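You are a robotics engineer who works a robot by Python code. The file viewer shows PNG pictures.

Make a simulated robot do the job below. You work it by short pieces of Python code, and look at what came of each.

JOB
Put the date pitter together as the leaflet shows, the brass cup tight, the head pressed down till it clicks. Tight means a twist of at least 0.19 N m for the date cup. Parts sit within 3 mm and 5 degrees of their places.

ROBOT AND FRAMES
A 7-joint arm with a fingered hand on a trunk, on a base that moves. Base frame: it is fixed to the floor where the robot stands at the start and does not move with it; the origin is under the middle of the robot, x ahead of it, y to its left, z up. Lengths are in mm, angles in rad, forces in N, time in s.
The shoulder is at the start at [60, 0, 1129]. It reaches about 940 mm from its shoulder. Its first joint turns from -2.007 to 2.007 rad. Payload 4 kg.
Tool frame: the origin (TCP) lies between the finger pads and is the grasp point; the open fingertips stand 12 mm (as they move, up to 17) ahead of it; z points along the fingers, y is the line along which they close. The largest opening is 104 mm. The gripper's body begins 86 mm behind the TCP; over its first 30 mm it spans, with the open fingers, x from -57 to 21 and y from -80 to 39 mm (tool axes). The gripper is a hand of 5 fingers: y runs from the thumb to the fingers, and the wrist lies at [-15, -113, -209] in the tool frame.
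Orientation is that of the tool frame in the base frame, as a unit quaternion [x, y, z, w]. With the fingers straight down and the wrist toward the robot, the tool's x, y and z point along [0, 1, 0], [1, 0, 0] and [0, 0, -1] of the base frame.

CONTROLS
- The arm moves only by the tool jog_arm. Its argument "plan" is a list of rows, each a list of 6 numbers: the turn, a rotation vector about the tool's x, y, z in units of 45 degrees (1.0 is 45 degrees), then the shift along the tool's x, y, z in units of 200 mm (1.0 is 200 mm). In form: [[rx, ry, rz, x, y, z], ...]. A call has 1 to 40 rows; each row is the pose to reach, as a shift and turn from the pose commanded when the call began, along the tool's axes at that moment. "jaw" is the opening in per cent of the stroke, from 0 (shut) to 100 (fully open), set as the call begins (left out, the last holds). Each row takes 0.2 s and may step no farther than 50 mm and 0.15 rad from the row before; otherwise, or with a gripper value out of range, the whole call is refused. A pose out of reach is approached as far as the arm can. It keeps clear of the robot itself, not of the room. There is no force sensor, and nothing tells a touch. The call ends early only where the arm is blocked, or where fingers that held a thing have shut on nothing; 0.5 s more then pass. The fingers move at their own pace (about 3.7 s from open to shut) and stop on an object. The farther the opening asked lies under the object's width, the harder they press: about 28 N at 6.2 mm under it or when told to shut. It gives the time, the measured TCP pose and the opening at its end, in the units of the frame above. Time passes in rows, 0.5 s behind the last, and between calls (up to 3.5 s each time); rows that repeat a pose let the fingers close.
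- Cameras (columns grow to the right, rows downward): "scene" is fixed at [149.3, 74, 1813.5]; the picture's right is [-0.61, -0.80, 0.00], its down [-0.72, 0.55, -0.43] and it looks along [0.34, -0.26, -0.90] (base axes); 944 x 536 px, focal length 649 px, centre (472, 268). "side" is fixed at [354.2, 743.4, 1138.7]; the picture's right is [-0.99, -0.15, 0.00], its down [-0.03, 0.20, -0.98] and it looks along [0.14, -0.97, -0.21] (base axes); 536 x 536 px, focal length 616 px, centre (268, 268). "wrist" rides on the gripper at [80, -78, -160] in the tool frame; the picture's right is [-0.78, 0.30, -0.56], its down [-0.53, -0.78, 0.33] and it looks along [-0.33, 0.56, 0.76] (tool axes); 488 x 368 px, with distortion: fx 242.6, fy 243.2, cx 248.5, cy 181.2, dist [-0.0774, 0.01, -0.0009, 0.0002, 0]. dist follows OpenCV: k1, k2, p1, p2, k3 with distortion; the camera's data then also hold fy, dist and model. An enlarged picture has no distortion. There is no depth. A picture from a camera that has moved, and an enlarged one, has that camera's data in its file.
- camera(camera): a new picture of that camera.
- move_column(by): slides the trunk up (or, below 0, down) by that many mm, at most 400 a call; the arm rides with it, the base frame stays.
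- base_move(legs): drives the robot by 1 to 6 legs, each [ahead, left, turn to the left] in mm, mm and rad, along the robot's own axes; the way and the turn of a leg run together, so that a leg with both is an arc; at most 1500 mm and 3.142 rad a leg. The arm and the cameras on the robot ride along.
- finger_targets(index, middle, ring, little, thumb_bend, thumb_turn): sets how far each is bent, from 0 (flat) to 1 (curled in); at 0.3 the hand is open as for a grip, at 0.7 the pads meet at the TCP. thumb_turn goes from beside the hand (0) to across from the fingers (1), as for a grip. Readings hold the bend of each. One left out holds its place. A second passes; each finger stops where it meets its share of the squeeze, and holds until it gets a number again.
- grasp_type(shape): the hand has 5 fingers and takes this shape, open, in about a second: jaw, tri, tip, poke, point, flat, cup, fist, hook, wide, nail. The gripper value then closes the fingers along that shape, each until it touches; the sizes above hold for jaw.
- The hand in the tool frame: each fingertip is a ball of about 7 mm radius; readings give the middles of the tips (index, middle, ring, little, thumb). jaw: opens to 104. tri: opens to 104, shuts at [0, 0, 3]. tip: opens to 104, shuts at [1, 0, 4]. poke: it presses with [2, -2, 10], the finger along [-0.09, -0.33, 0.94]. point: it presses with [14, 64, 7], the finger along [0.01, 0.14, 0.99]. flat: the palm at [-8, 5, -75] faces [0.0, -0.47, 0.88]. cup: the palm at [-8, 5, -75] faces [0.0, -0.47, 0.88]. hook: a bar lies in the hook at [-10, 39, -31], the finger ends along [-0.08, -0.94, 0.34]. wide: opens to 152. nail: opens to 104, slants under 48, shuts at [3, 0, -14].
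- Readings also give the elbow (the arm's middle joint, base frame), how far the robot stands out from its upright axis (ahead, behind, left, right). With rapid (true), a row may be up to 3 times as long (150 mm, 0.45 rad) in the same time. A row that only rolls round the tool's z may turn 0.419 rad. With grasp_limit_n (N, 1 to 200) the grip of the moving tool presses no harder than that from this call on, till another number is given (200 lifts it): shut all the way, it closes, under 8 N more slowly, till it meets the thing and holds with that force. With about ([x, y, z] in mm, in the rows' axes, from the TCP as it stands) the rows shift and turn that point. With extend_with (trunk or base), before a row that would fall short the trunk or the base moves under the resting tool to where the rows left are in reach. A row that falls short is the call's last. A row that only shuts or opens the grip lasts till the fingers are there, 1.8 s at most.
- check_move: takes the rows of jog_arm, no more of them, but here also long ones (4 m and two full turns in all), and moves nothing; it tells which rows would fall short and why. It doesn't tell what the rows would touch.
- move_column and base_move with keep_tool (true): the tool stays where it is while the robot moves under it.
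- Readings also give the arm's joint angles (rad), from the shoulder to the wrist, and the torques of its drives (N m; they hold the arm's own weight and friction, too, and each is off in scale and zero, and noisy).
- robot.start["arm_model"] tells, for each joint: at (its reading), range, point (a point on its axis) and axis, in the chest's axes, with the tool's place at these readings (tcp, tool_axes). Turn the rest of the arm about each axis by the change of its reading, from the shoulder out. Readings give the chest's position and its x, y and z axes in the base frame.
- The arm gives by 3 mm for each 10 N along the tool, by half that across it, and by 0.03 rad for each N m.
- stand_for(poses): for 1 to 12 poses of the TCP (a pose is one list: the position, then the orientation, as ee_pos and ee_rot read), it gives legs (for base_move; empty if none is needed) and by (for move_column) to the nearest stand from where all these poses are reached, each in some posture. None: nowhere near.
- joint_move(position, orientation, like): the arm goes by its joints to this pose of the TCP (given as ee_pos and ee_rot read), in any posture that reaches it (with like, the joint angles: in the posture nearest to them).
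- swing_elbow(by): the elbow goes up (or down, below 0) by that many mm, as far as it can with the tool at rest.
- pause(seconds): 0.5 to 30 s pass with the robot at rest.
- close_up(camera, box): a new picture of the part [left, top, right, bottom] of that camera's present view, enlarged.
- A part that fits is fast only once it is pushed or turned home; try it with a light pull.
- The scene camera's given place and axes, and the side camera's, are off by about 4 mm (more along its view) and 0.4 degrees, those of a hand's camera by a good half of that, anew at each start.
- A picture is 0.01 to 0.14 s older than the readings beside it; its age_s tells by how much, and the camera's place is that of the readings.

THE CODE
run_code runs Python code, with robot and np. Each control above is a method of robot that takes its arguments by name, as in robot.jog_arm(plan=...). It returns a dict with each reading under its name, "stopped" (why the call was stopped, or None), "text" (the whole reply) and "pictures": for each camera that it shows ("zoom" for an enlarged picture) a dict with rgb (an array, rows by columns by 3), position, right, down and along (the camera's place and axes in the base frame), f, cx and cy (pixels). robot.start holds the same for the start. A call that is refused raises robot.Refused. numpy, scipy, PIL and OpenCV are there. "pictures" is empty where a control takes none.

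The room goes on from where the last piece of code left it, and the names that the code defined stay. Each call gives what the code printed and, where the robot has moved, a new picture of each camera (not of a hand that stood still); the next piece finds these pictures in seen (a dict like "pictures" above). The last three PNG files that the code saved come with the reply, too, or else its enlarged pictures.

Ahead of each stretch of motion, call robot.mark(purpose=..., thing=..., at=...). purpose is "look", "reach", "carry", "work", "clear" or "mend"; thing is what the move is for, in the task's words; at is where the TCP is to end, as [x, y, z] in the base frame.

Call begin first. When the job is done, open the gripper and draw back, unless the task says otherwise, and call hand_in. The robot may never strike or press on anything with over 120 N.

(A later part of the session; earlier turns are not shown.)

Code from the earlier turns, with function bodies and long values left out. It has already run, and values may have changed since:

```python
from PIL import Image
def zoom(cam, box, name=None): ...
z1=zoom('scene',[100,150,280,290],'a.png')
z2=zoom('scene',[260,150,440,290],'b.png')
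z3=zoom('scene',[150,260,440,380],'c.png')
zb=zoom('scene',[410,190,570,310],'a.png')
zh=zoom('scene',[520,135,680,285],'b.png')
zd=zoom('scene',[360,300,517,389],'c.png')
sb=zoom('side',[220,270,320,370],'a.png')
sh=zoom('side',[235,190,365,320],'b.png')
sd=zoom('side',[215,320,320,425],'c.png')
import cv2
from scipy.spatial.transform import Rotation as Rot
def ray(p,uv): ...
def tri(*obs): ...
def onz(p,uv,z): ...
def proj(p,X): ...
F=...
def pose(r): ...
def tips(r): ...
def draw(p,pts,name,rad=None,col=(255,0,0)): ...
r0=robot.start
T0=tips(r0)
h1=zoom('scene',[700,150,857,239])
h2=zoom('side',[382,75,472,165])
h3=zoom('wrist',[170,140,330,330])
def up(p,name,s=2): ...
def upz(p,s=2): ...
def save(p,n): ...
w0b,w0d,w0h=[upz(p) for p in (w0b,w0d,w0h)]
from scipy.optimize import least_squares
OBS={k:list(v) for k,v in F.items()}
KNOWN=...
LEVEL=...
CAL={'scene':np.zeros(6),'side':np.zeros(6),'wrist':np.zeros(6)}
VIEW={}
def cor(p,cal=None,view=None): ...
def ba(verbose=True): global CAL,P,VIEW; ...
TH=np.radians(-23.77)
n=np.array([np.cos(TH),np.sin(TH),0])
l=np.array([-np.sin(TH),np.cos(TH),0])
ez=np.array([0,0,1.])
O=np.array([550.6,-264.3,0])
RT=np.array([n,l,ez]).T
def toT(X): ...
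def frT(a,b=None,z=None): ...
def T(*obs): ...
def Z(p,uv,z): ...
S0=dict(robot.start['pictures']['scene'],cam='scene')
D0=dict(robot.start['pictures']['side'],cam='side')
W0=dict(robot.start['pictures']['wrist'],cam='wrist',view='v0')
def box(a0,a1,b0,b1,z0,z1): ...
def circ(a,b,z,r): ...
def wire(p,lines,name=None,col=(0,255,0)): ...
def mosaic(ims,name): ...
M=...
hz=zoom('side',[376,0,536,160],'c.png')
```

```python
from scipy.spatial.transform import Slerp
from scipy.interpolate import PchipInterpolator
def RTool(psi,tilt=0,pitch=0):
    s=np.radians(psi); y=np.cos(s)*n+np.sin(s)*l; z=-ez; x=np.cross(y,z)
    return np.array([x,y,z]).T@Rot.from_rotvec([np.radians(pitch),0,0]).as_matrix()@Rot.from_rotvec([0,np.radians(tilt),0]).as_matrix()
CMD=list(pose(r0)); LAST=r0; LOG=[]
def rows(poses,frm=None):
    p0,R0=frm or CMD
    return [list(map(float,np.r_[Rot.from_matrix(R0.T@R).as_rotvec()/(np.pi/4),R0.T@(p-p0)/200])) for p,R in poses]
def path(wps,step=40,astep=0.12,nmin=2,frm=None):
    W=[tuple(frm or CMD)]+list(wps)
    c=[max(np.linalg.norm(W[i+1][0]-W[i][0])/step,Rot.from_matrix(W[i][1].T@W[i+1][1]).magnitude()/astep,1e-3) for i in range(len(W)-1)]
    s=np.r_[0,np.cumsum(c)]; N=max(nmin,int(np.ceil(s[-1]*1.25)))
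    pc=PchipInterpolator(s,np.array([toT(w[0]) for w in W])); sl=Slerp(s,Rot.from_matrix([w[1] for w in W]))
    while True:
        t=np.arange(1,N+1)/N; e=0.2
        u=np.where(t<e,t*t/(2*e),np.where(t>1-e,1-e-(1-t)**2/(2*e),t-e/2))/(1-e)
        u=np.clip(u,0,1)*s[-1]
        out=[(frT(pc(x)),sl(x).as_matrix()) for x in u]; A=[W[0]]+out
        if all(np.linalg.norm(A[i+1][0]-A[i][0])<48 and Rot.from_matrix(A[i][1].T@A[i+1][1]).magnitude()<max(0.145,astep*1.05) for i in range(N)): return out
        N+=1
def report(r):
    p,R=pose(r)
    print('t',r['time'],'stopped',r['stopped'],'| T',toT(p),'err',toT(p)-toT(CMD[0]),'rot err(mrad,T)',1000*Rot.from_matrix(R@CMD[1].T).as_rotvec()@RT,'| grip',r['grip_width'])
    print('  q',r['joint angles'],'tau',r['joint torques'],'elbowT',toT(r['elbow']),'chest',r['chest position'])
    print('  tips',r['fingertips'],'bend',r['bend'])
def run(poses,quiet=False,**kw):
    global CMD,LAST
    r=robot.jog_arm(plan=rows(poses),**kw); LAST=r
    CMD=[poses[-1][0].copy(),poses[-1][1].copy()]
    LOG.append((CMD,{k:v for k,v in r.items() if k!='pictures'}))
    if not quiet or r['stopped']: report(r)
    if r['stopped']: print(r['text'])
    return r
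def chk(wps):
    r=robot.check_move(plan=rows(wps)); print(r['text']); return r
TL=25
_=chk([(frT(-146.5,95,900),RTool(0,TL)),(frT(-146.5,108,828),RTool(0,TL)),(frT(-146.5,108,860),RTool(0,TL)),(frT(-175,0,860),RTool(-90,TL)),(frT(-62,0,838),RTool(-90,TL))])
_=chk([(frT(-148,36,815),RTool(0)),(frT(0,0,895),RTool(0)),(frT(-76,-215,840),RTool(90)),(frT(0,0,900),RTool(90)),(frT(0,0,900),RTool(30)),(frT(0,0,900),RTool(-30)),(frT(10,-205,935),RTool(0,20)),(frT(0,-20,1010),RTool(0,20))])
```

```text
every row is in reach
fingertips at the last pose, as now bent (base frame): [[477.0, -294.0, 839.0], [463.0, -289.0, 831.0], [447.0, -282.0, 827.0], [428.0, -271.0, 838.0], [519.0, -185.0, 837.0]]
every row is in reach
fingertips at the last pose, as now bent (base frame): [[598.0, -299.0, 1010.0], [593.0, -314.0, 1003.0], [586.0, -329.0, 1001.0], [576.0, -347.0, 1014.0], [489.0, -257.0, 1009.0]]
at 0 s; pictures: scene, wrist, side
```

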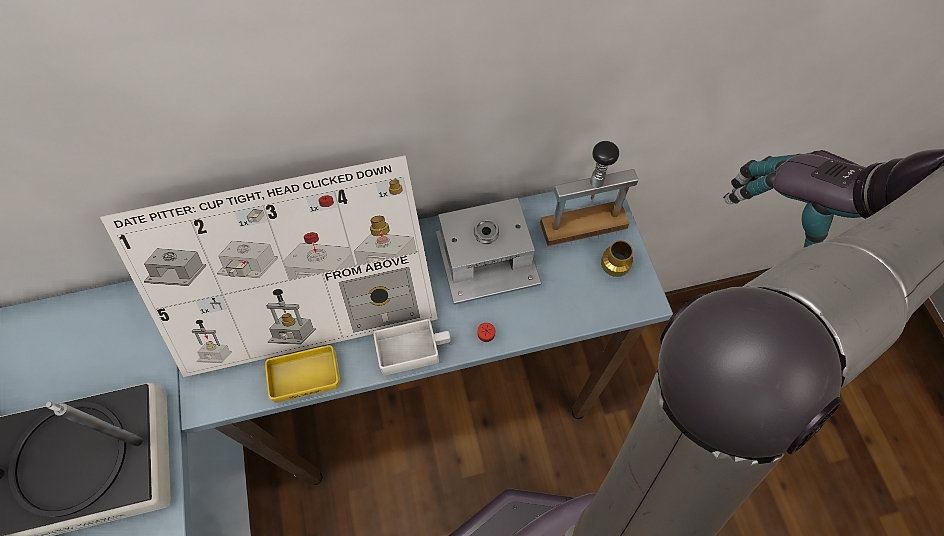

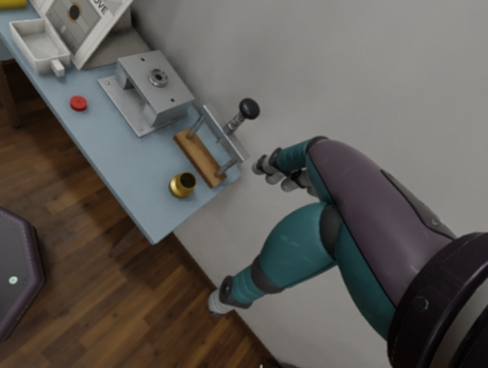

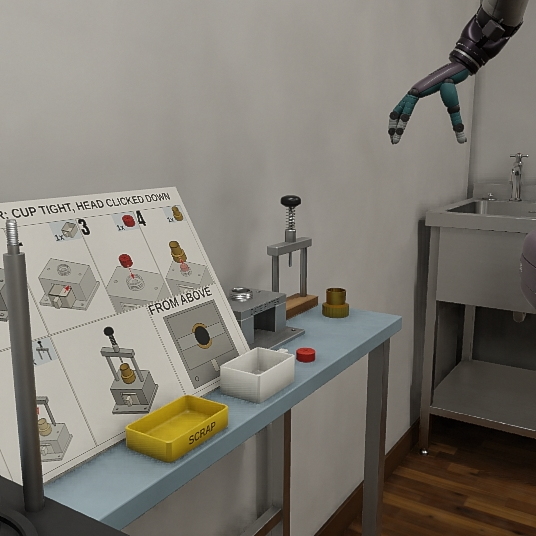

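```python
def mark(purpose,thing,X): robot.mark(purpose=purpose,thing=thing,at=[round(float(v),1) for v in X])
mark('reach','drawer',frT(-146.5,108,829))
r=robot.grasp_type(shape='tri'); report(r)
r=run(path([(frT(-150,70,930),RTool(0,TL-3)),(frT(-146.5,100,872),RTool(0,TL))]),jaw=34)
```

```text
t 0.9 stopped None | T [-219.  -292.5 1138.9] err [-0.2  0.2  0. ] rot err(mrad,T) [0. 0. 0.] | grip 102.0
  q [1.009, 0.424, -0.588, 1.506, 0.901, 1.374, -1.789] tau [0.61, -12.75, -0.7, -7.77, 0.85, -0.02, -0.06] elbowT [-436.9  -33.3 1447.9] chest [-0.2, -0.6, 1130.0]
  tips [[8.8, 58.4, 2.8], [-9.1, 58.8, 3.6], [-25.1, -7.1, -49.9], [-35.6, -9.7, -55.6], [-0.4, -59.3, 1.9]] bend [0.31, 0.3, 0.92, 0.92, 0.3, 0.97]
t 5.2 stopped None | T [-145.9  101.5  871.2] err [ 0.6  1.5 -0.8] rot err(mrad,T) [ 0.1 -2.2 -3.2] | grip 34.7
  q [0.4, 0.709, -0.178, 2.234, 2.271, 0.689, -2.145] tau [0.88, -12.92, 0.0, -3.11, 0.12, 0.73, 0.02] elbowT [-328.8   46.  1393.6] chest [1.6, -1.1, 1128.9]
  tips [[9.5, 23.5, 4.5], [-8.2, 25.2, 3.8], [-25.1, -6.8, -55.1], [-35.5, -8.1, -61.0], [0.1, -26.7, 3.7]] bend [0.56, 0.56, 0.95, 0.96, 0.57, 1.0]
at 5 s; pictures: scene, wrist, side
```

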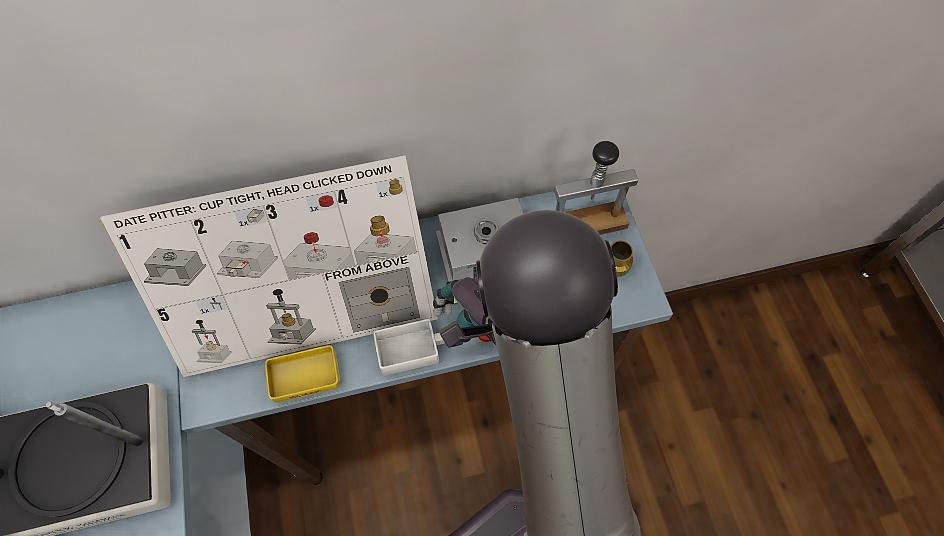

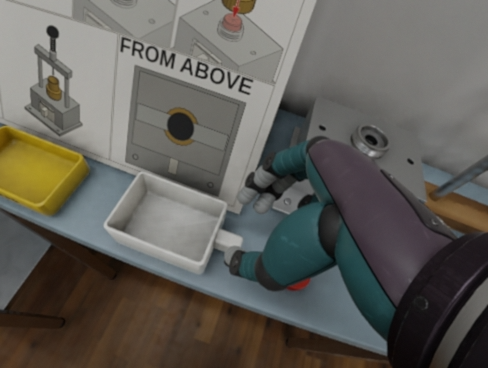

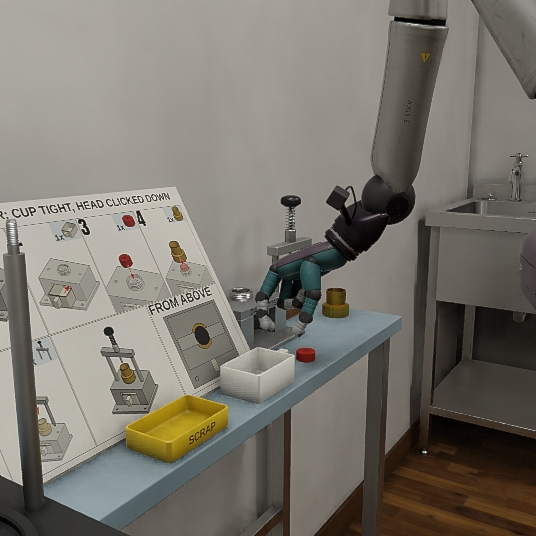

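```python
def zc(cam,X,half,view=None,s=1):
    base={'scene':S0,'side':D0}.get(cam) or dict(seen['wrist'],cam='wrist')
    u,v=proj(base,X); H,W=base['rgb'].shape[:2]
    hw=half*W/H
    bx=[int(max(0,u-hw)),int(max(0,v-half)),int(min(W,u+hw)),int(min(H,v+half))]
    p=zoom(cam,bx); p['cam']=cam
    if view: p['view']=view
    return upz(p,s) if s!=1 else p
def balls(p,pts,r=7):
    q=cor(p);t=np.linspace(0,2*np.pi,33);out=[]
    for X in pts:
        d=X-q['position'];d/=np.linalg.norm(d);u=np.cross(d,q['down']);u/=np.linalg.norm(u);v=np.cross(d,u)
        out.append(X+r*(np.outer(np.cos(t),u)+np.outer(np.sin(t),v)))
    return out
r1=LAST;T1=tips(r1)[[0,1,4]]
print(toT(T1)); p_,R_=pose(r1); print('cam in tool',R_.T@(seen['wrist']['position']-p_), pose(r0)[1].T@(W0['position']-pose(r0)[0]))
w1=zc('wrist',frT(-146,150,835),70,'v1',2); s1=zc('side',frT(-146,110,850),45,s=2); w1b=zc('wrist',frT(0,0,871),50,'v1',2)
wl=zc('wrist',frT(-70,180,860),75,'v1',2)
mosaic([wire(w1,M+balls(w1,T1)),wire(s1,balls(s1,T1))],'a.png'); wire(w1b,M,'b.png'); save(wl,'c.png')
```

```text
[[-122.4  111.9  871.2]
 [-120.7   95.6  864.3]
 [-172.6  103.2  867.8]]
cam in tool [  81.4  -78.  -159.8] [  80.9  -76.3 -160.3]
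at 5 s; pictures: b.png, c.png
```

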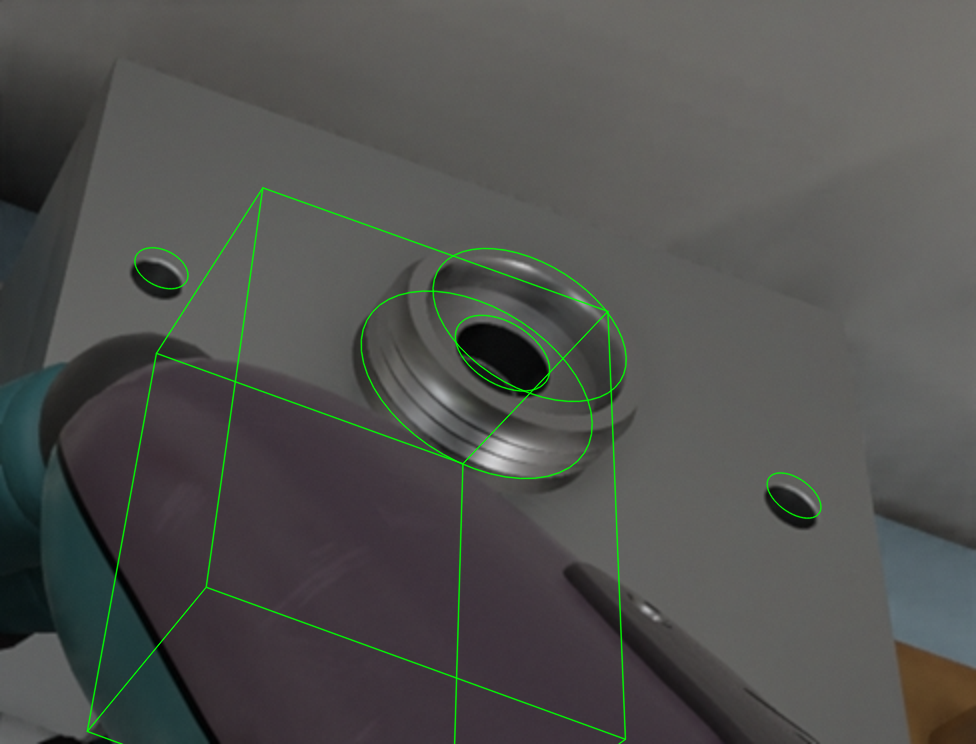

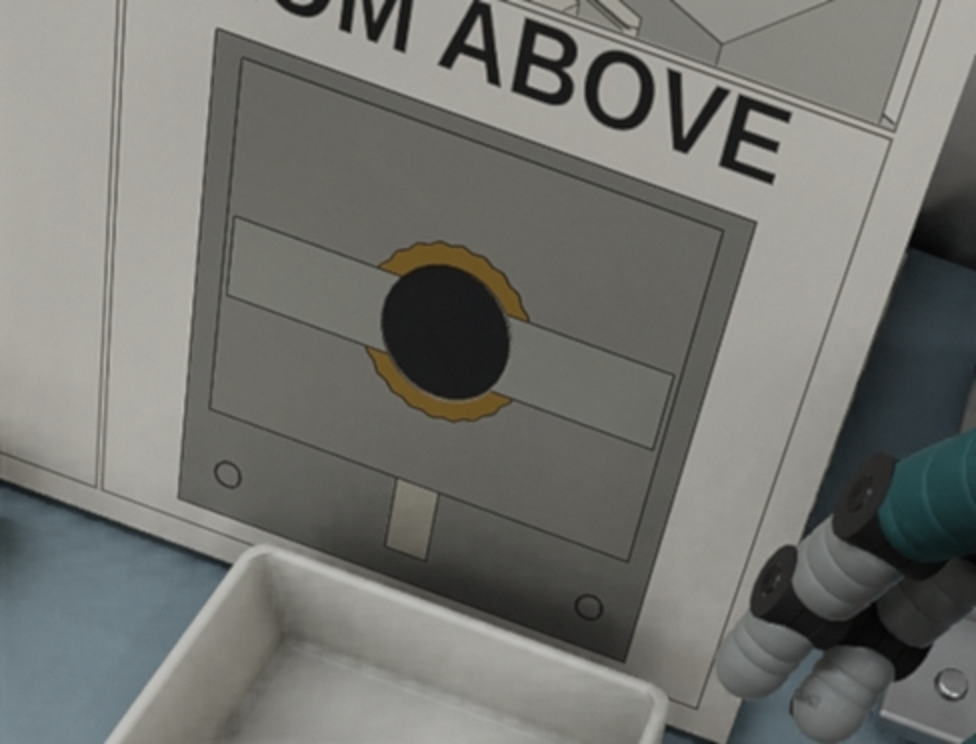

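View /workdir/runs/start0/a.png

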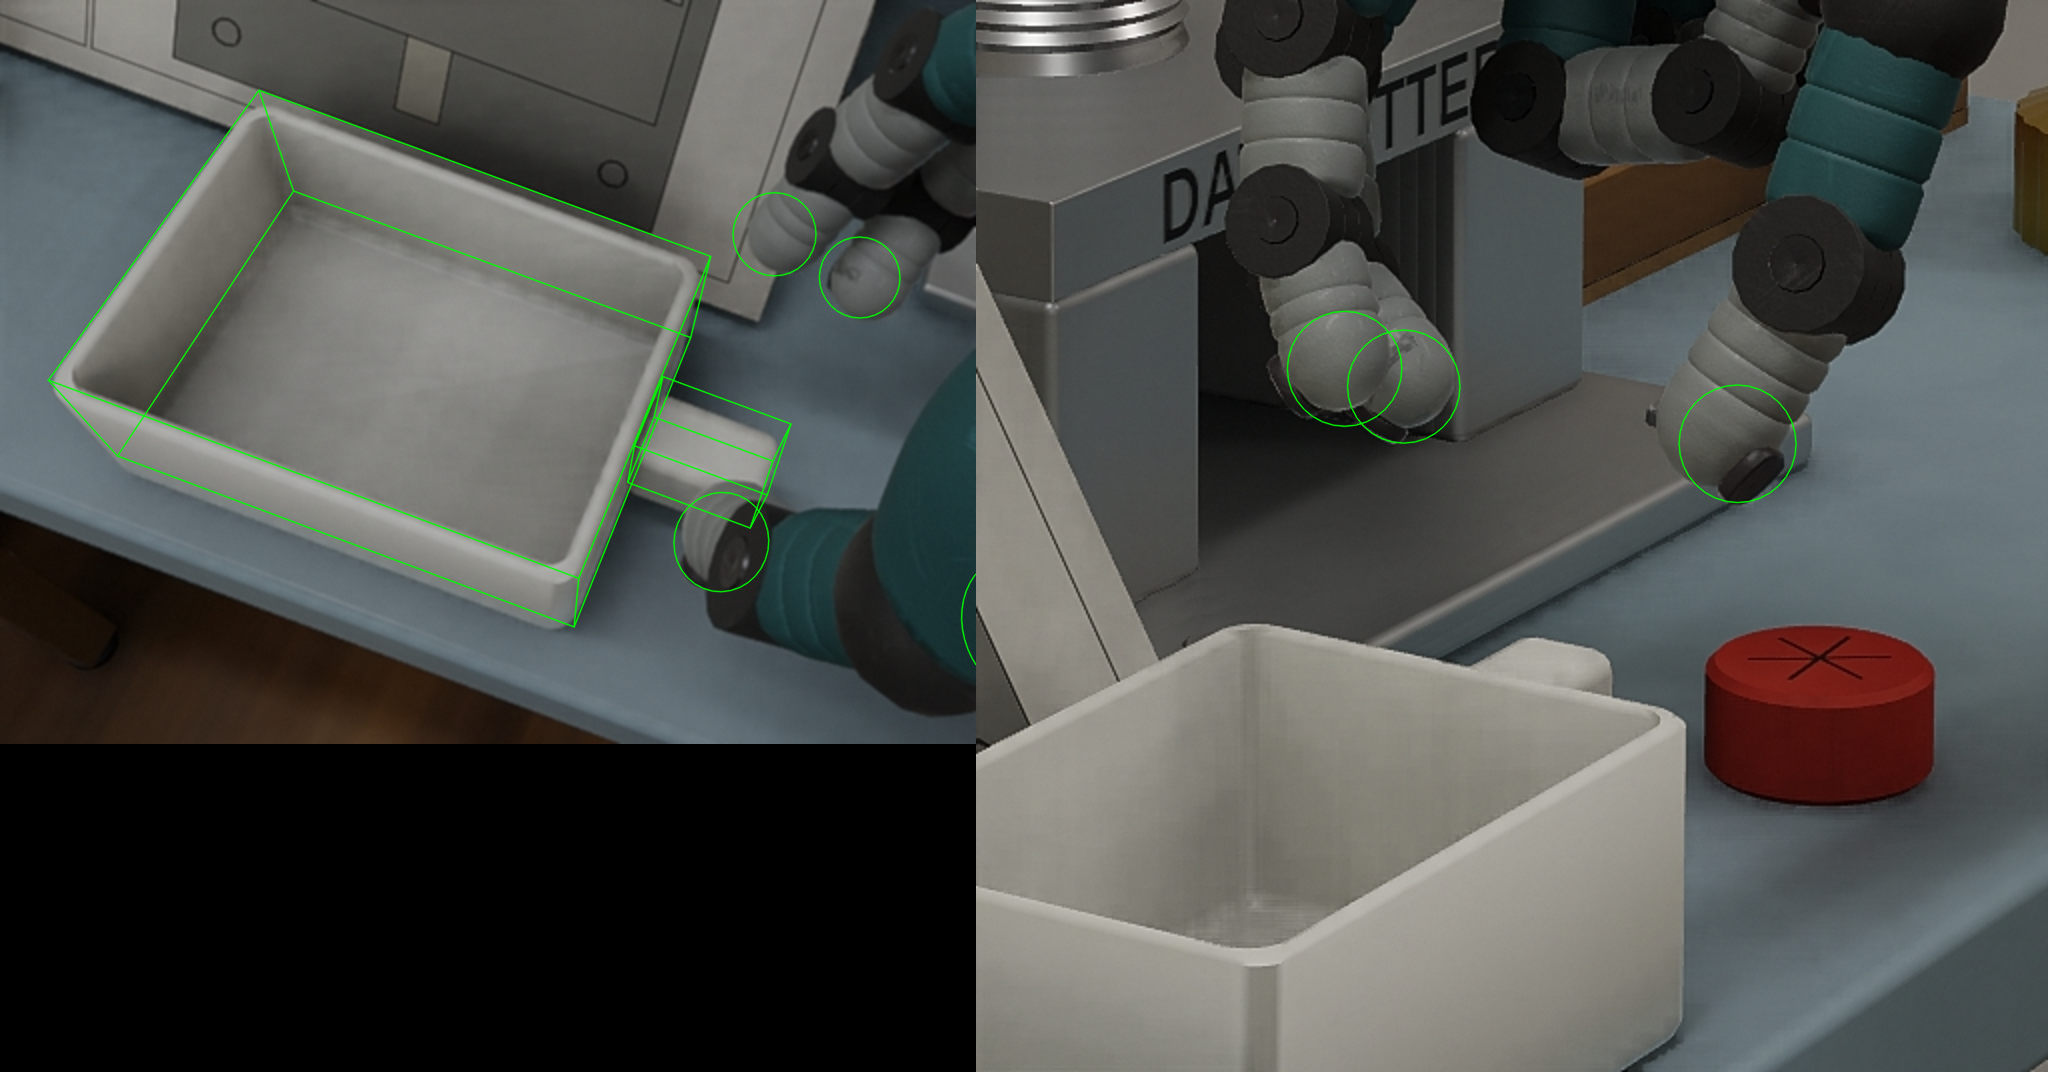

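```python
Hm=cv2.getPerspectiveTransform(np.float32([(242,58),(722,231),(629,561),(210,409)]),np.float32([(54.2,69.6),(54.2,-69.6),(-49.5,-69.6),(-49.5,69.6)]))
pts=np.float32([[(386,546),(427,561),(397,478),(438,493),(235,216),(227,294),(674,376),(654,450),(228,474),(589,607),(178,497),(625,661),(440,241),(456,421),(381,322),(510,343)]])
print(cv2.perspectiveTransform(pts,Hm))
for r,w in ((r0,W0),(r1,w1)):
    p_,R_=pose(r); A=np.array([w['right'],w['down'],w['along']]).T
    print((R_.T@A).T.round(4).tolist())
print(r1['text'])
rc=robot.camera(camera='wrist'); print(rc['text']); print(rc['pictures']['wrist']['position'], w1['position'], r1['pictures'].keys(), r1['pictures']['wrist']['position'] if 'wrist' in r1['pictures'] else None)
```

```text
[[[-74.1   7.1]
  [-74.2  -7. ]
  [-49.9   7.3]
  [-49.9  -6.3]
  [ 11.7  67.4]
  [-11.7  67.6]
  [ 11.3 -67.6]
  [-12.1 -67.8]
  [-69.1  61.7]
  [-69.8 -61.3]
  [-83.5  77.7]
  [-84.  -77.2]
  [ 25.2   6.8]
  [-25.   -7.6]
  [ -3.5  20. ]
  [  3.9 -18.9]]]
[[-0.7766, 0.2953, -0.5565], [-0.5345, -0.7766, 0.3338], [-0.3336, 0.5566, 0.7608]]
[[-0.7756, 0.2969, -0.557], [-0.5354, -0.7768, 0.3315], [-0.3342, 0.5553, 0.7614]]
time: 5.2
ee_pos: [458.0, -112.6, 871.2]
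ee_rot: [0.818, 0.532, 0.182, -0.117]
grip_width: 34.7
shape: tri
bend: [0.56, 0.56, 0.95, 0.96, 0.57, 1.0]
fingertips: [[9.5, 23.5, 4.5], [-8.2, 25.2, 3.8], [-25.1, -6.8, -55.1], [-35.5, -8.1, -61.0], [0.1, -26.7, 3.7]]
joint angles: [0.4, 0.709, -0.178, 2.234, 2.271, 0.689, -2.145]
joint torques: [0.88, -12.92, 0.0, -3.11, 0.12, 0.73, 0.02]
elbow: [268.2, -89.7, 1393.6]
joints allow a turn about the tool's z of: [6.109, -3.84]
trunk travel left (down, up): [-709.0, 281.0]
robot x, y, heading: [-1.7, 2.6, 0.002]
stands out: [510.0, 276.0, 276.0, 276.0]
chest position: [1.6, -1.1, 1128.9]
chest axes: [[1.0, 0.0, -0.0013], [0.0, 1.0, 0.0], [0.0013, 0.0, 1.0]]
taken
[ 388.9  -75.1 1050.3] [ 388.9  -75.1 1050.3] dict_keys([]) None
at 5 s; pictures: none, as the robot has not moved
```

```python
for k,o in {'hole L':(w1b,(157,278)),'hole R':(w1b,(791,506)),'base top back L':(w1b,(118,58)),'boss top':(w1b,(527,336)),'drawer farL':(w1,(262,110)),'drawer farR':(w1,(694,266)),'drawer nearR':(w1,(567,573)),'drawer nearL':(w1,(62,386)),'screw L':(wl,(951,683))}.items(): OBS[k].append(o)
KNOWN+=[(s1,(360,360),T1[0],1.0),(s1,(426,375),T1[1],1.0),(s1,(746,428),T1[2],1.2),(w1,(783,236),T1[0],1.0),(w1,(866,279),T1[1],1.0)]
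ba()
for k in P: print(k,toT(P[k]))
```

```text
scene [0.21, -0.03, 0.2] [ 1.6 -1.5 -7.7]
side [0.16, -0.05, -0.12] [2.1 1.4 2.8]
wrist [-0.12, -0.19, -0.12] [-0.6  0.3 -0.1]
v0 [-0.1, -0.07, -0.03] [0.1 0.1 0. ]
v1 [0.04, -0.0, -0.02] [-0.2 -0.1 -0. ]
base top front L [ 532.7 -179.   870. ] [0.3, 0.2, 0.3] [0.6 0.7 0.7]
base top front R [ 476.8 -306.7  870. ] [0.1, 0.1, 0.1] [0.6 0.7 0.7]
hole R [ 528.1 -313.2  870. ] [0.1, 0.3, 0.3, 0.1] [0.6 0.7 0.7]
boss top [ 549.6 -262.9  884.2] [0.7, 0.6, 0.8, 0.3] [0.6 0.7 0.7]
screw R [ 461.3 -291.6  810. ] [0.0, 0.1, 0.0] [0.6 0.7 0.7]
plate corner R top [ 442.4 -299.7  808. ] [0.1, 0.5, 0.4] [0.6 0.7 0.8]
tunnel R bottom [ 491.1 -275.   809.5] [0.5, 0.7, 1.2] [0.6 0.8 0.9]
red top [ 429.  -169.8  815.7] [0.1, 0.1, 0.1] [0.5 0.7 0.7]
cup top [ 393.8 -429.3  850.4] [0.6, 0.1, 0.5] [0.6 0.8 0.8]
knob [ 484.9 -435.8 1020.7] [0.1, 0.2, 0.2] [0.6 0.7 0.7]
punch tip [ 484.9 -435.9  892.3] [0.6, 0.1, 0.7] [0.7 0.8 0.8]
wood R front top [ 431.9 -493.8  820. ] [0.1, 0.6, 0.5] [0.8 0.9 1. ]
drawer nearL [474.    4.5 839.9] [0.1, 0.2, 0.5, 0.2] [0.6 0.8 0.7]
drawer farL [529.3 -19.6 839.9] [0.6, 0.3, 0.7, 0.3] [0.6 0.8 0.7]
drawer farR [ 493.4 -101.7  839.9] [0.2, 0.3, 0.7, 0.5] [0.6 0.7 0.7]
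drawer nearR [438.  -77.4 839.9] [0.4, 0.0, 0.2, 0.2] [0.5 0.7 0.7]
hole L [ 572.1 -212.6  870. ] [0.1, 0.0, 0.0] [0.6 0.7 0.7]
base top back L [ 627.8 -221.1  870. ] [0.2, 0.1, 0.1] [0.7 0.7 0.7]
base top back R [ 571.3 -348.6  870. ] [0.3, 0.3] [0.7 0.7 0.7]
screw L [ 510.8 -177.9  810. ] [0.3, 0.1, 0.3] [0.6 0.7 0.7]
plate corner L top [ 504.1 -159.   808. ] [0.1, 0.1] [0.6 0.7 0.8]
tunnel L bottom [ 519.1 -211.8  810.1] [0.7, 0.7] [0.8 0.7 1.1]
known scene [ 2.4 -0.9]
known side [ 0.7 -0. ]
known side [1.1 1. ]
known wrist [ 1.5 -0.3]
known wrist [ 0.1 -1.2]
known side [ 0.4 -0.2]
known side [-0.4  0.2]
known side [1.1 0.7]
known wrist [-0.6  0.1]
known wrist [-0.3  0.1]
base top front L [-50.8  70.9 870. ]
base top front R [-50.5 -68.6 870. ]
hole R [ -0.9 -53.8 870. ]
boss top [ -1.5   0.9 884.2]
screw R [-70.7 -61.  810. ]
plate corner R top [-84.8 -76.  808. ]
tunnel R bottom [-50.1 -33.8 809.5]
red top [-149.4   37.5  815.7]
cup top [ -77.  -214.2  850.4]
knob [   9.  -183.4 1020.7]
punch tip [   9.1 -183.5  892.3]
wood R front top [ -16.1 -257.8  820. ]
drawer nearL [-178.4  215.2  839.9]
drawer farL [-118.1  215.3  839.9]
drawer farR [-117.9  125.8  839.9]
drawer nearR [-178.4  125.6  839.9]
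hole L [ -1.1  56.  870. ]
base top back L [ 53.2  70.7 870. ]
base top back R [ 52.9 -68.8 870. ]
screw L [-71.2  63.  810. ]
plate corner L top [-85.   77.6 808. ]
tunnel L bottom [-50.   35.3 810.1]
at 5 s; pictures: none, as the robot has not moved
```

```python
CMD[0]=CMD[0]+RT@np.array([0.6,1.0,-0.8])
def setframe(o,th):
    global O,TH,n,l,RT
    O=np.array([o[0],o[1],0.]);TH=np.radians(th)
    n=np.array([np.cos(TH),np.sin(TH),0]); l=np.array([-np.sin(TH),np.cos(TH),0]); RT=np.array([n,l,ez]).T
setframe((550.1,-262.9),-23.68)
print([toT(P[k]) for k in P if 'drawer' in k or 'red' in k])
TL=35
_=chk([(frT(-146.5,105.5,829),RTool(0,TL)),(frT(-146.5,100,860),RTool(0,TL)),(frT(-175,0,860),RTool(-90,TL)),(frT(-62,0,838),RTool(-90,TL))])
mark('reach','drawer',frT(-146.6,105.5,828.8))
r=run(path([(frT(-146.6,101,845),RTool(0,TL-1)),(frT(-146.6,105.5,828.8),RTool(0,TL))],step=12,astep=0.06))
r2=LAST;T2=tips(r2)[[0,1,4]];print(toT(T2))
def wz(box,view=None,s=2):
    p=zoom('wrist',box);p['cam']='wrist'
    if view:p['view']=view
    return upz(p,s)
w2=wz([170,160,310,290],'v2'); save(w2,'a.png')
s2=zc('side',frT(-146,110,835),45); save(s2,'b.png')
```

```text
[array([-148.3,   36.7,  815.7]), array([-177.1,  214.4,  839.9]), array([-116.7,  214.4,  839.9]), array([-116.7,  124.9,  839.9]), array([-177.2,  124.8,  839.9])]
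every row is in reach
fingertips at the last pose, as now bent (base frame): [[492.0, -264.0, 842.0], [478.0, -259.0, 831.0], [448.0, -210.0, 870.0], [437.0, -204.0, 869.0], [505.0, -215.0, 837.0]]
t 6.8 stopped None | T [-146.5  105.4  830.5] err [ 0.1 -0.1  1.7] rot err(mrad,T) [-0.3 -4.2 -4.9] | grip 34.7
  q [0.513, 0.923, -0.141, 2.161, 2.217, 0.906, -2.131] tau [0.26, -13.79, 0.75, -1.84, 0.24, 0.97, -0.09] elbowT [-277.5   15.1 1341.5] chest [1.7, -1.3, 1128.9]
  tips [[9.5, 23.5, 4.5], [-8.2, 25.2, 3.8], [-25.1, -6.8, -55.1], [-35.5, -8.1, -61.0], [0.1, -26.7, 3.7]] bend [0.56, 0.56, 0.95, 0.96, 0.57, 1.0]
[[-122.9  115.7  832.4]
 [-121.3  100.8  822.8]
 [-173.2  107.8  827.4]]
at 7 s; pictures: scene, wrist, side, a.png, b.png
```

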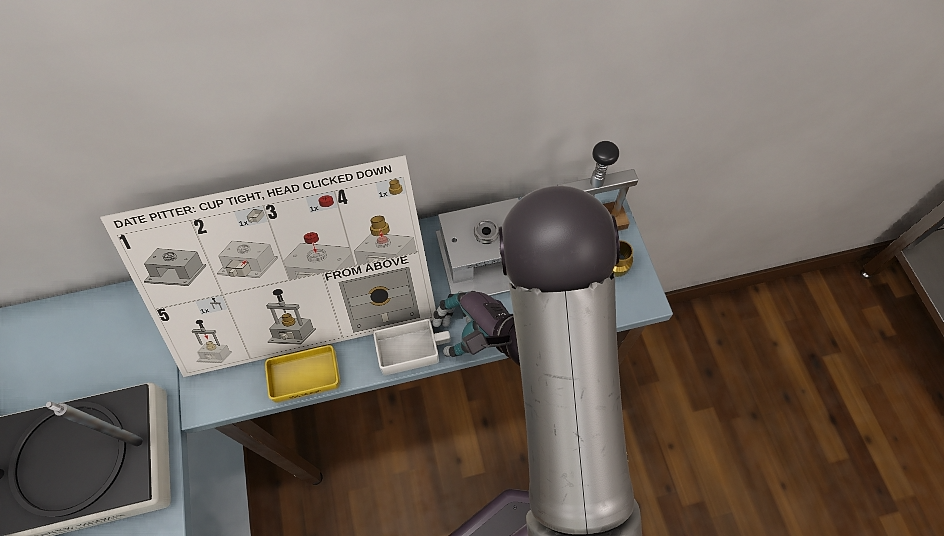

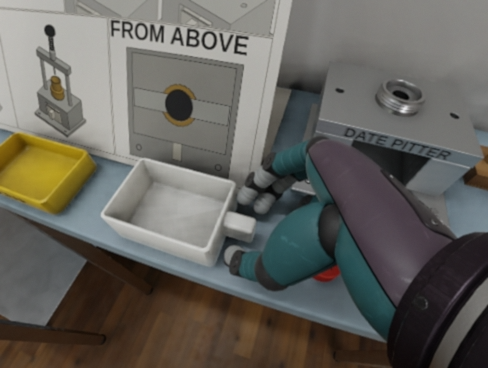

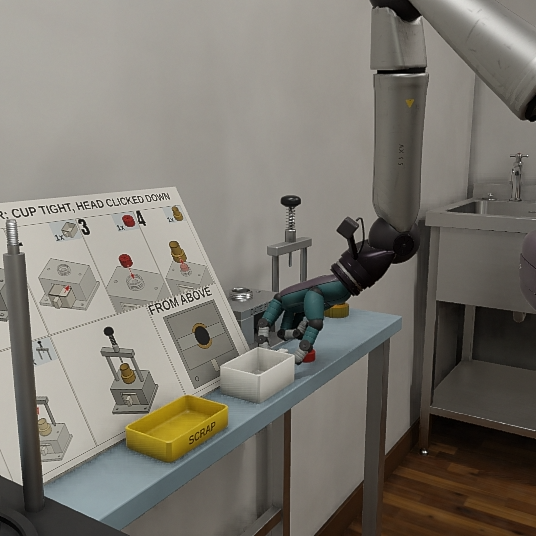

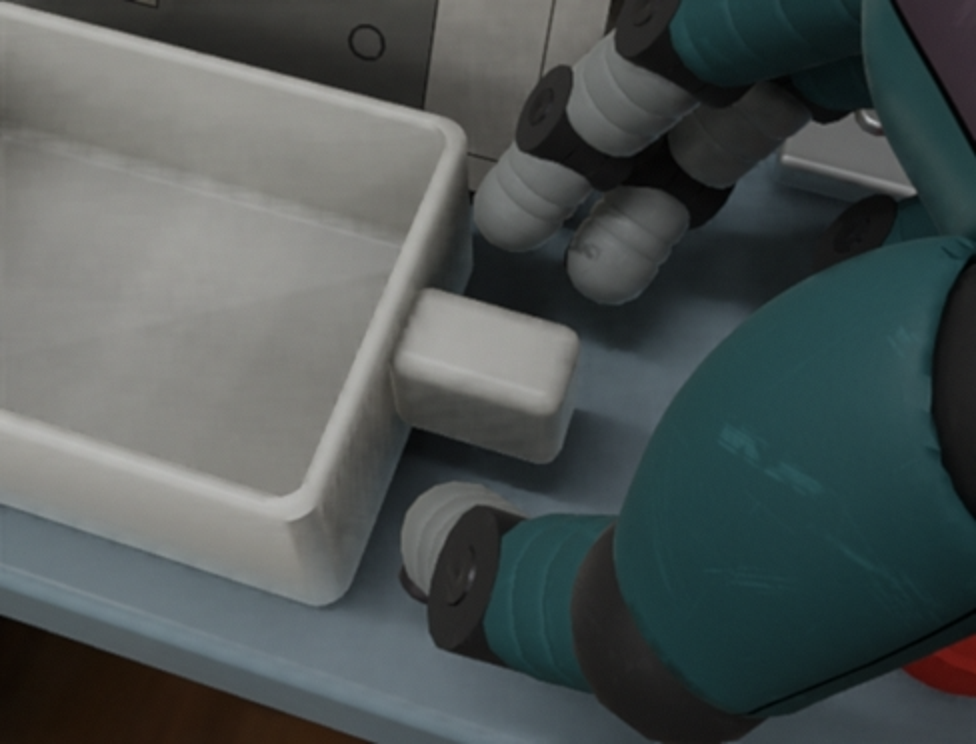

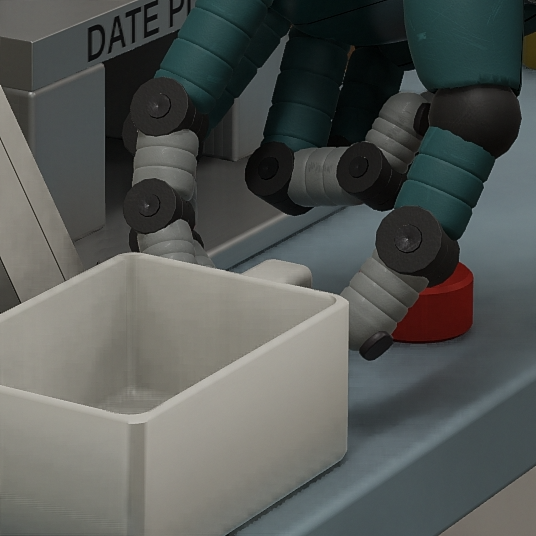

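```python
w2b=wz([305,50,488,190],'v2'); save(w2b,'a.png')
w2d=wz([95,140,275,280],'v2'); save(w2d,'b.png')
def hold(k=1): return [(CMD[0].copy(),CMD[1].copy())]*k
r=run(hold(1),jaw=0,grasp_limit_n=22)
w3d=wz([95,140,275,280],'v3'); save(w3d,'c.png')
```

```text
t 9.0 stopped None | T [-146.7  105.5  830.2] err [-0.1 -0.   1.4] rot err(mrad,T) [-0.3 -4.2 -4.9] | grip 8.4
  q [0.513, 0.925, -0.141, 2.161, 2.218, 0.908, -2.133] tau [0.28, -13.37, 0.56, -2.08, 0.2, 0.88, -0.08] elbowT [-275.7   15.6 1339.5] chest [1.7, -1.3, 1128.9]
  tips [[8.4, 9.7, 4.2], [-7.6, 10.4, 3.9], [-24.8, -7.5, -61.5], [-36.1, -6.9, -67.9], [0.0, -13.1, 2.3]] bend [0.68, 0.68, 0.99, 1.0, 0.65, 1.0]
at 9 s; pictures: scene, wrist, side, a.png, b.png, c.png
```

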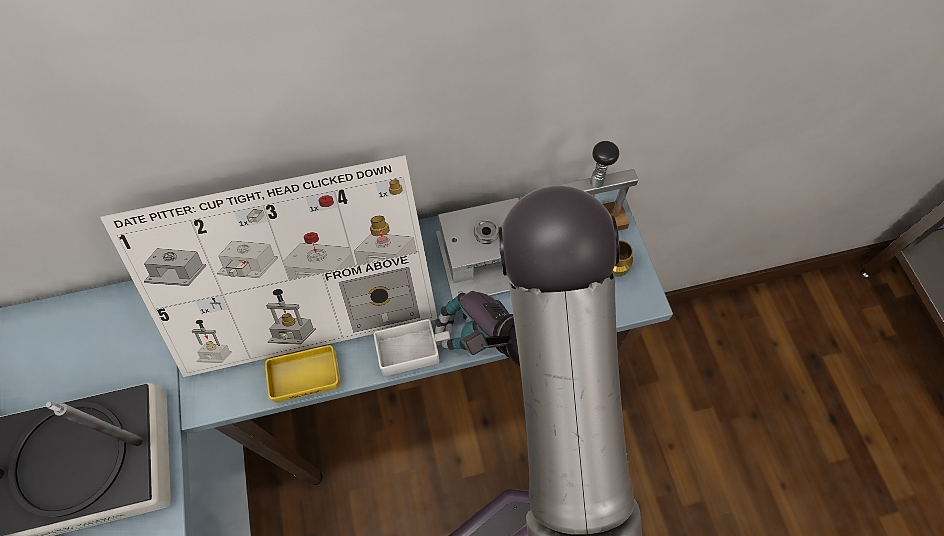

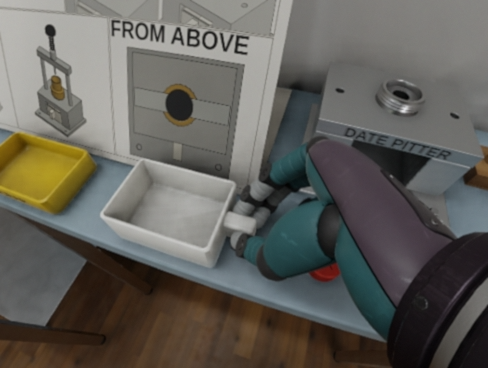

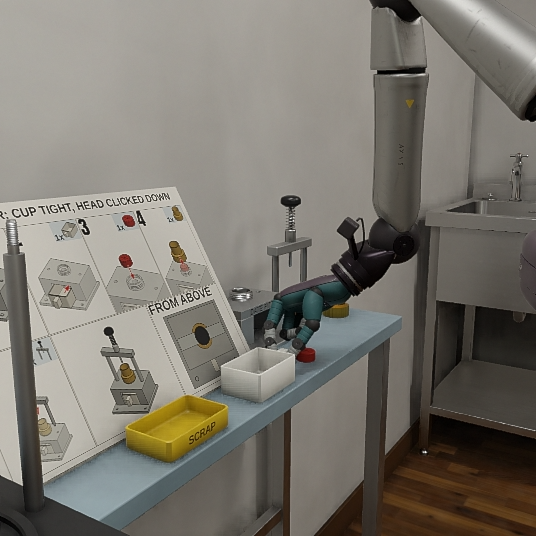

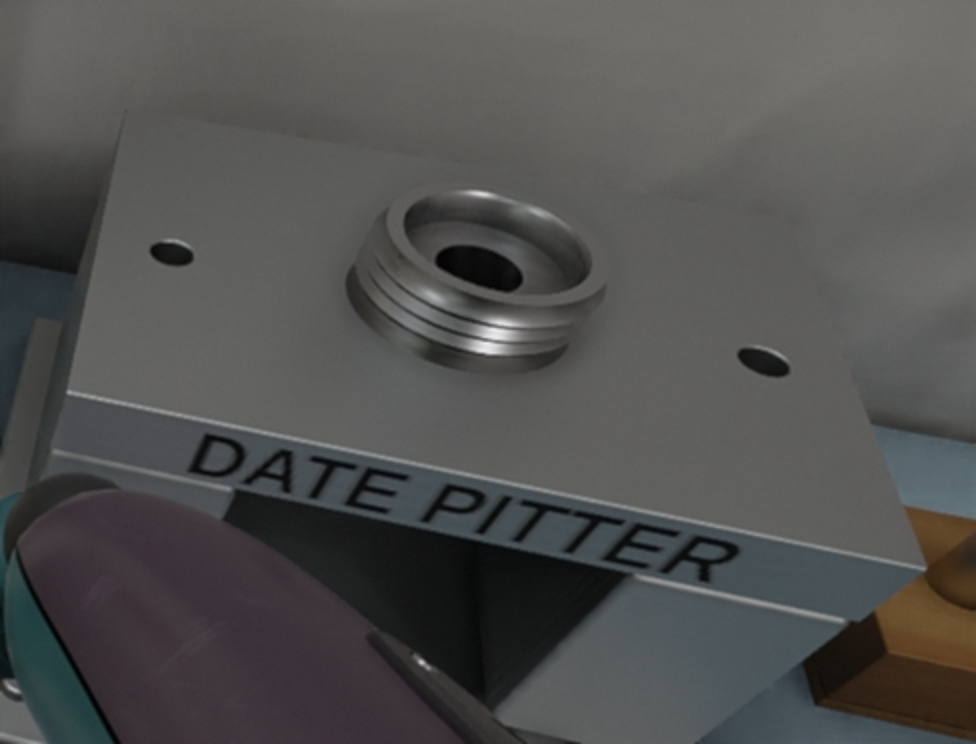

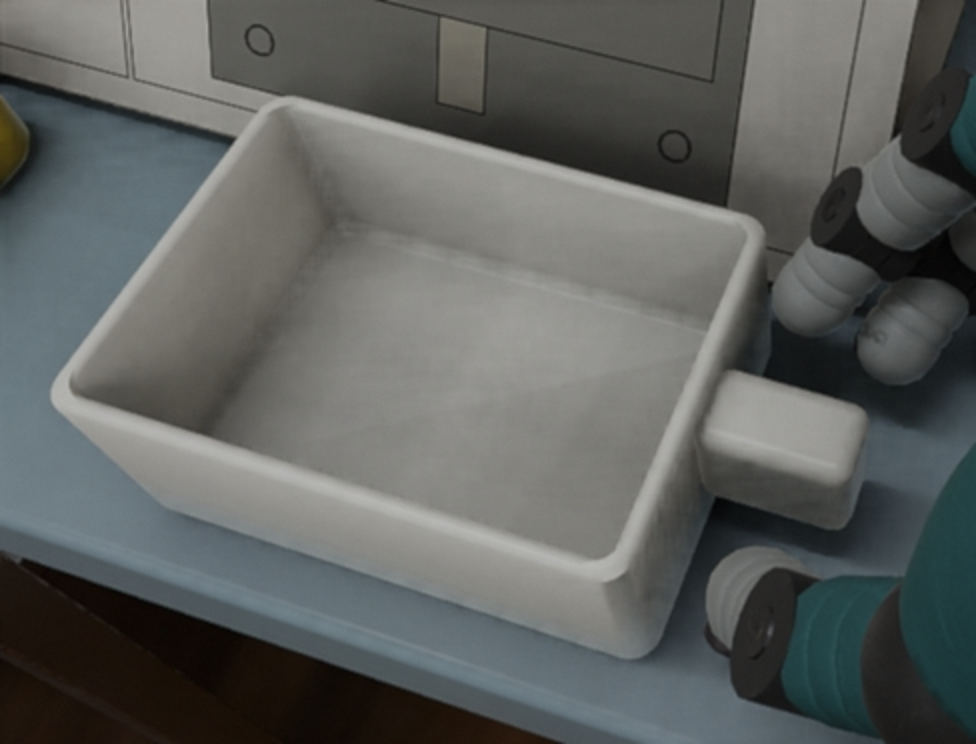

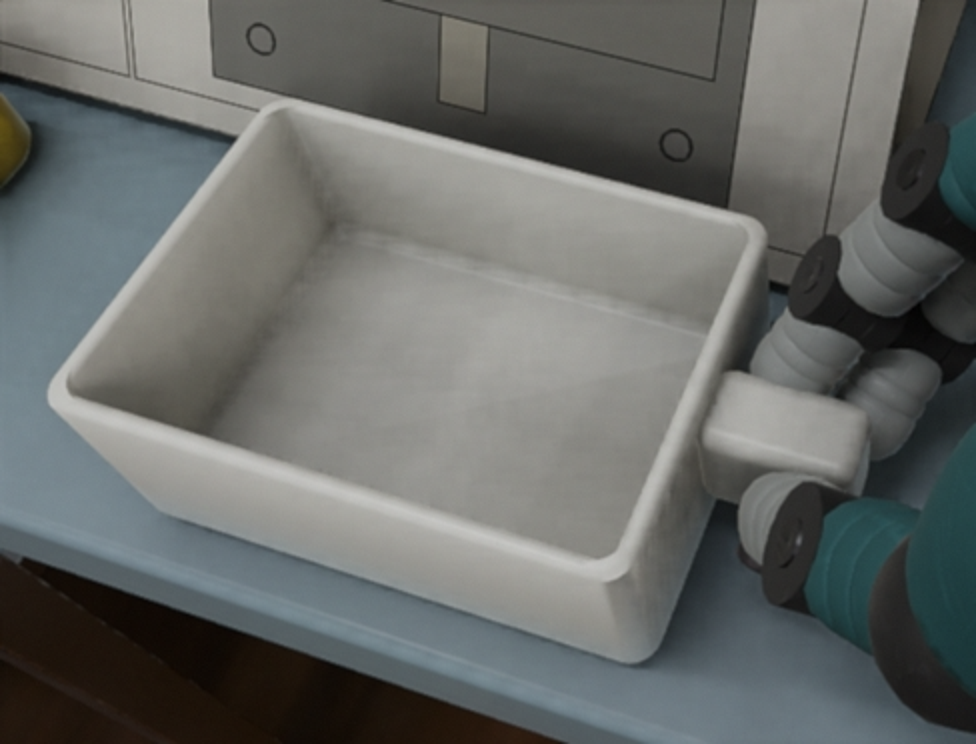

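```python
def H(p,R):
    A=np.eye(4);A[:3,:3]=R;A[:3,3]=p;return A
def objH(a,b,z,yaw=0,pitch=0,roll=0): return H(frT(a,b,z),RT@Rot.from_euler('ZYX',[yaw,pitch,roll],degrees=True).as_matrix())
def showH(A): return toT(A[:3,3]),Rot.from_matrix(RT.T@A[:3,:3]).as_euler('ZYX',degrees=True)
def tool_for(A,G): B=A@np.linalg.inv(G); return B[:3,3],B[:3,:3]
def ap(A,X): return np.array(X)@A[:3,:3].T+A[:3,3]
G=np.linalg.inv(H(*CMD))@objH(-147.5,122.9,801,90)
wps=[tool_for(objH(*w),G) for w in [(-152,120,826,90),(-168,65,838,72),(-172,15,838,35),(-163,0,830,5,3),(-154,0,822,0,5)]]
pp=path(wps,step=18,astep=0.10)
C=np.array([[u,v,w] for u in np.linspace(0,93.6,12) for v in np.linspace(-32,32,9) for w in (0,39)])
for p_,R_ in pp:
    X=toT(ap(H(p_,R_)@G,C)); m=X[:,1]>100
    print(toT(p_),'leaf',np.min(-104.6+.563*(X[m,2]-803)-X[m,0]).round(1) if m.any() else None,'amax',X[:,0].max().round(1),'zmin',X[:,2].min().round(1))
_=chk(pp)
```

```text
[-146.9  105.5  831.3] leaf 11.4 amax -115.8 zmin 803.5
[-147.7  105.1  838.7] leaf 16.5 amax -116.6 zmin 810.9
[-149.5  103.9  849.2] leaf 24.2 amax -118.4 zmin 821.4
[-152.9  100.1  856.2] leaf 27.6 amax -117.9 zmin 828.4
[-159.7   84.7  861.3] leaf 27.3 amax -114.7 zmin 833.5
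[-167.2   63.9  864.6] leaf 27.0 amax -112.5 zmin 836.8
[-172.5   48.1  865.8] leaf 23.7 amax -108.6 zmin 838.0
[-175.7   38.5  865.8] leaf 17.7 amax -102.6 zmin 838.0
[-178.6   29.6  865.8] leaf 12.2 amax -97.1 zmin 838.0
[-181.2   21.7  865.8] leaf 20.2 amax -92.0 zmin 838.0
[-183.3   14.9  865.8] leaf 32.8 amax -87.3 zmin 838.0
[-184.8    9.5  865.8] leaf 36.8 amax -83.0 zmin 838.0
[-185.6    5.6  865.8] leaf None amax -79.0 zmin 838.0
[-185.7    3.3  865.7] leaf None amax -75.2 zmin 837.4
[-185.3    1.5  865.3] leaf None amax -72.0 zmin 835.8
[-184.4   -0.1  864.3] leaf None amax -69.4 zmin 833.7
[-182.9   -1.3  862.8] leaf None amax -67.4 zmin 831.1
[-181.    -2.1  860.8] leaf None amax -65.9 zmin 828.1
[-179.    -2.3  858.9] leaf None amax -65.1 zmin 825.4
[-174.7   -1.8  855.5] leaf None amax -61.9 zmin 819.9
[-170.3   -1.1  852.3] leaf None amax -58.4 zmin 815.3
[-168.9   -0.9  851.2] leaf None amax -57.4 zmin 813.8
would fall short: row 13 (row 13: joint 5 at its end (1 is at the shoulder); short by 4.0 mm and 0.105 rad; another posture of the arm reaches the last pose; with extend_with the robot looks for a place from which the rows are in reach)
fingertips at the last pose, as now bent (base frame): [[398.0, -208.0, 853.0], [386.0, -203.0, 845.0], [349.0, -168.0, 893.0], [338.0, -163.0, 893.0], [400.0, -184.0, 851.0]]
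at 9 s; pictures: scene, wrist, side
```

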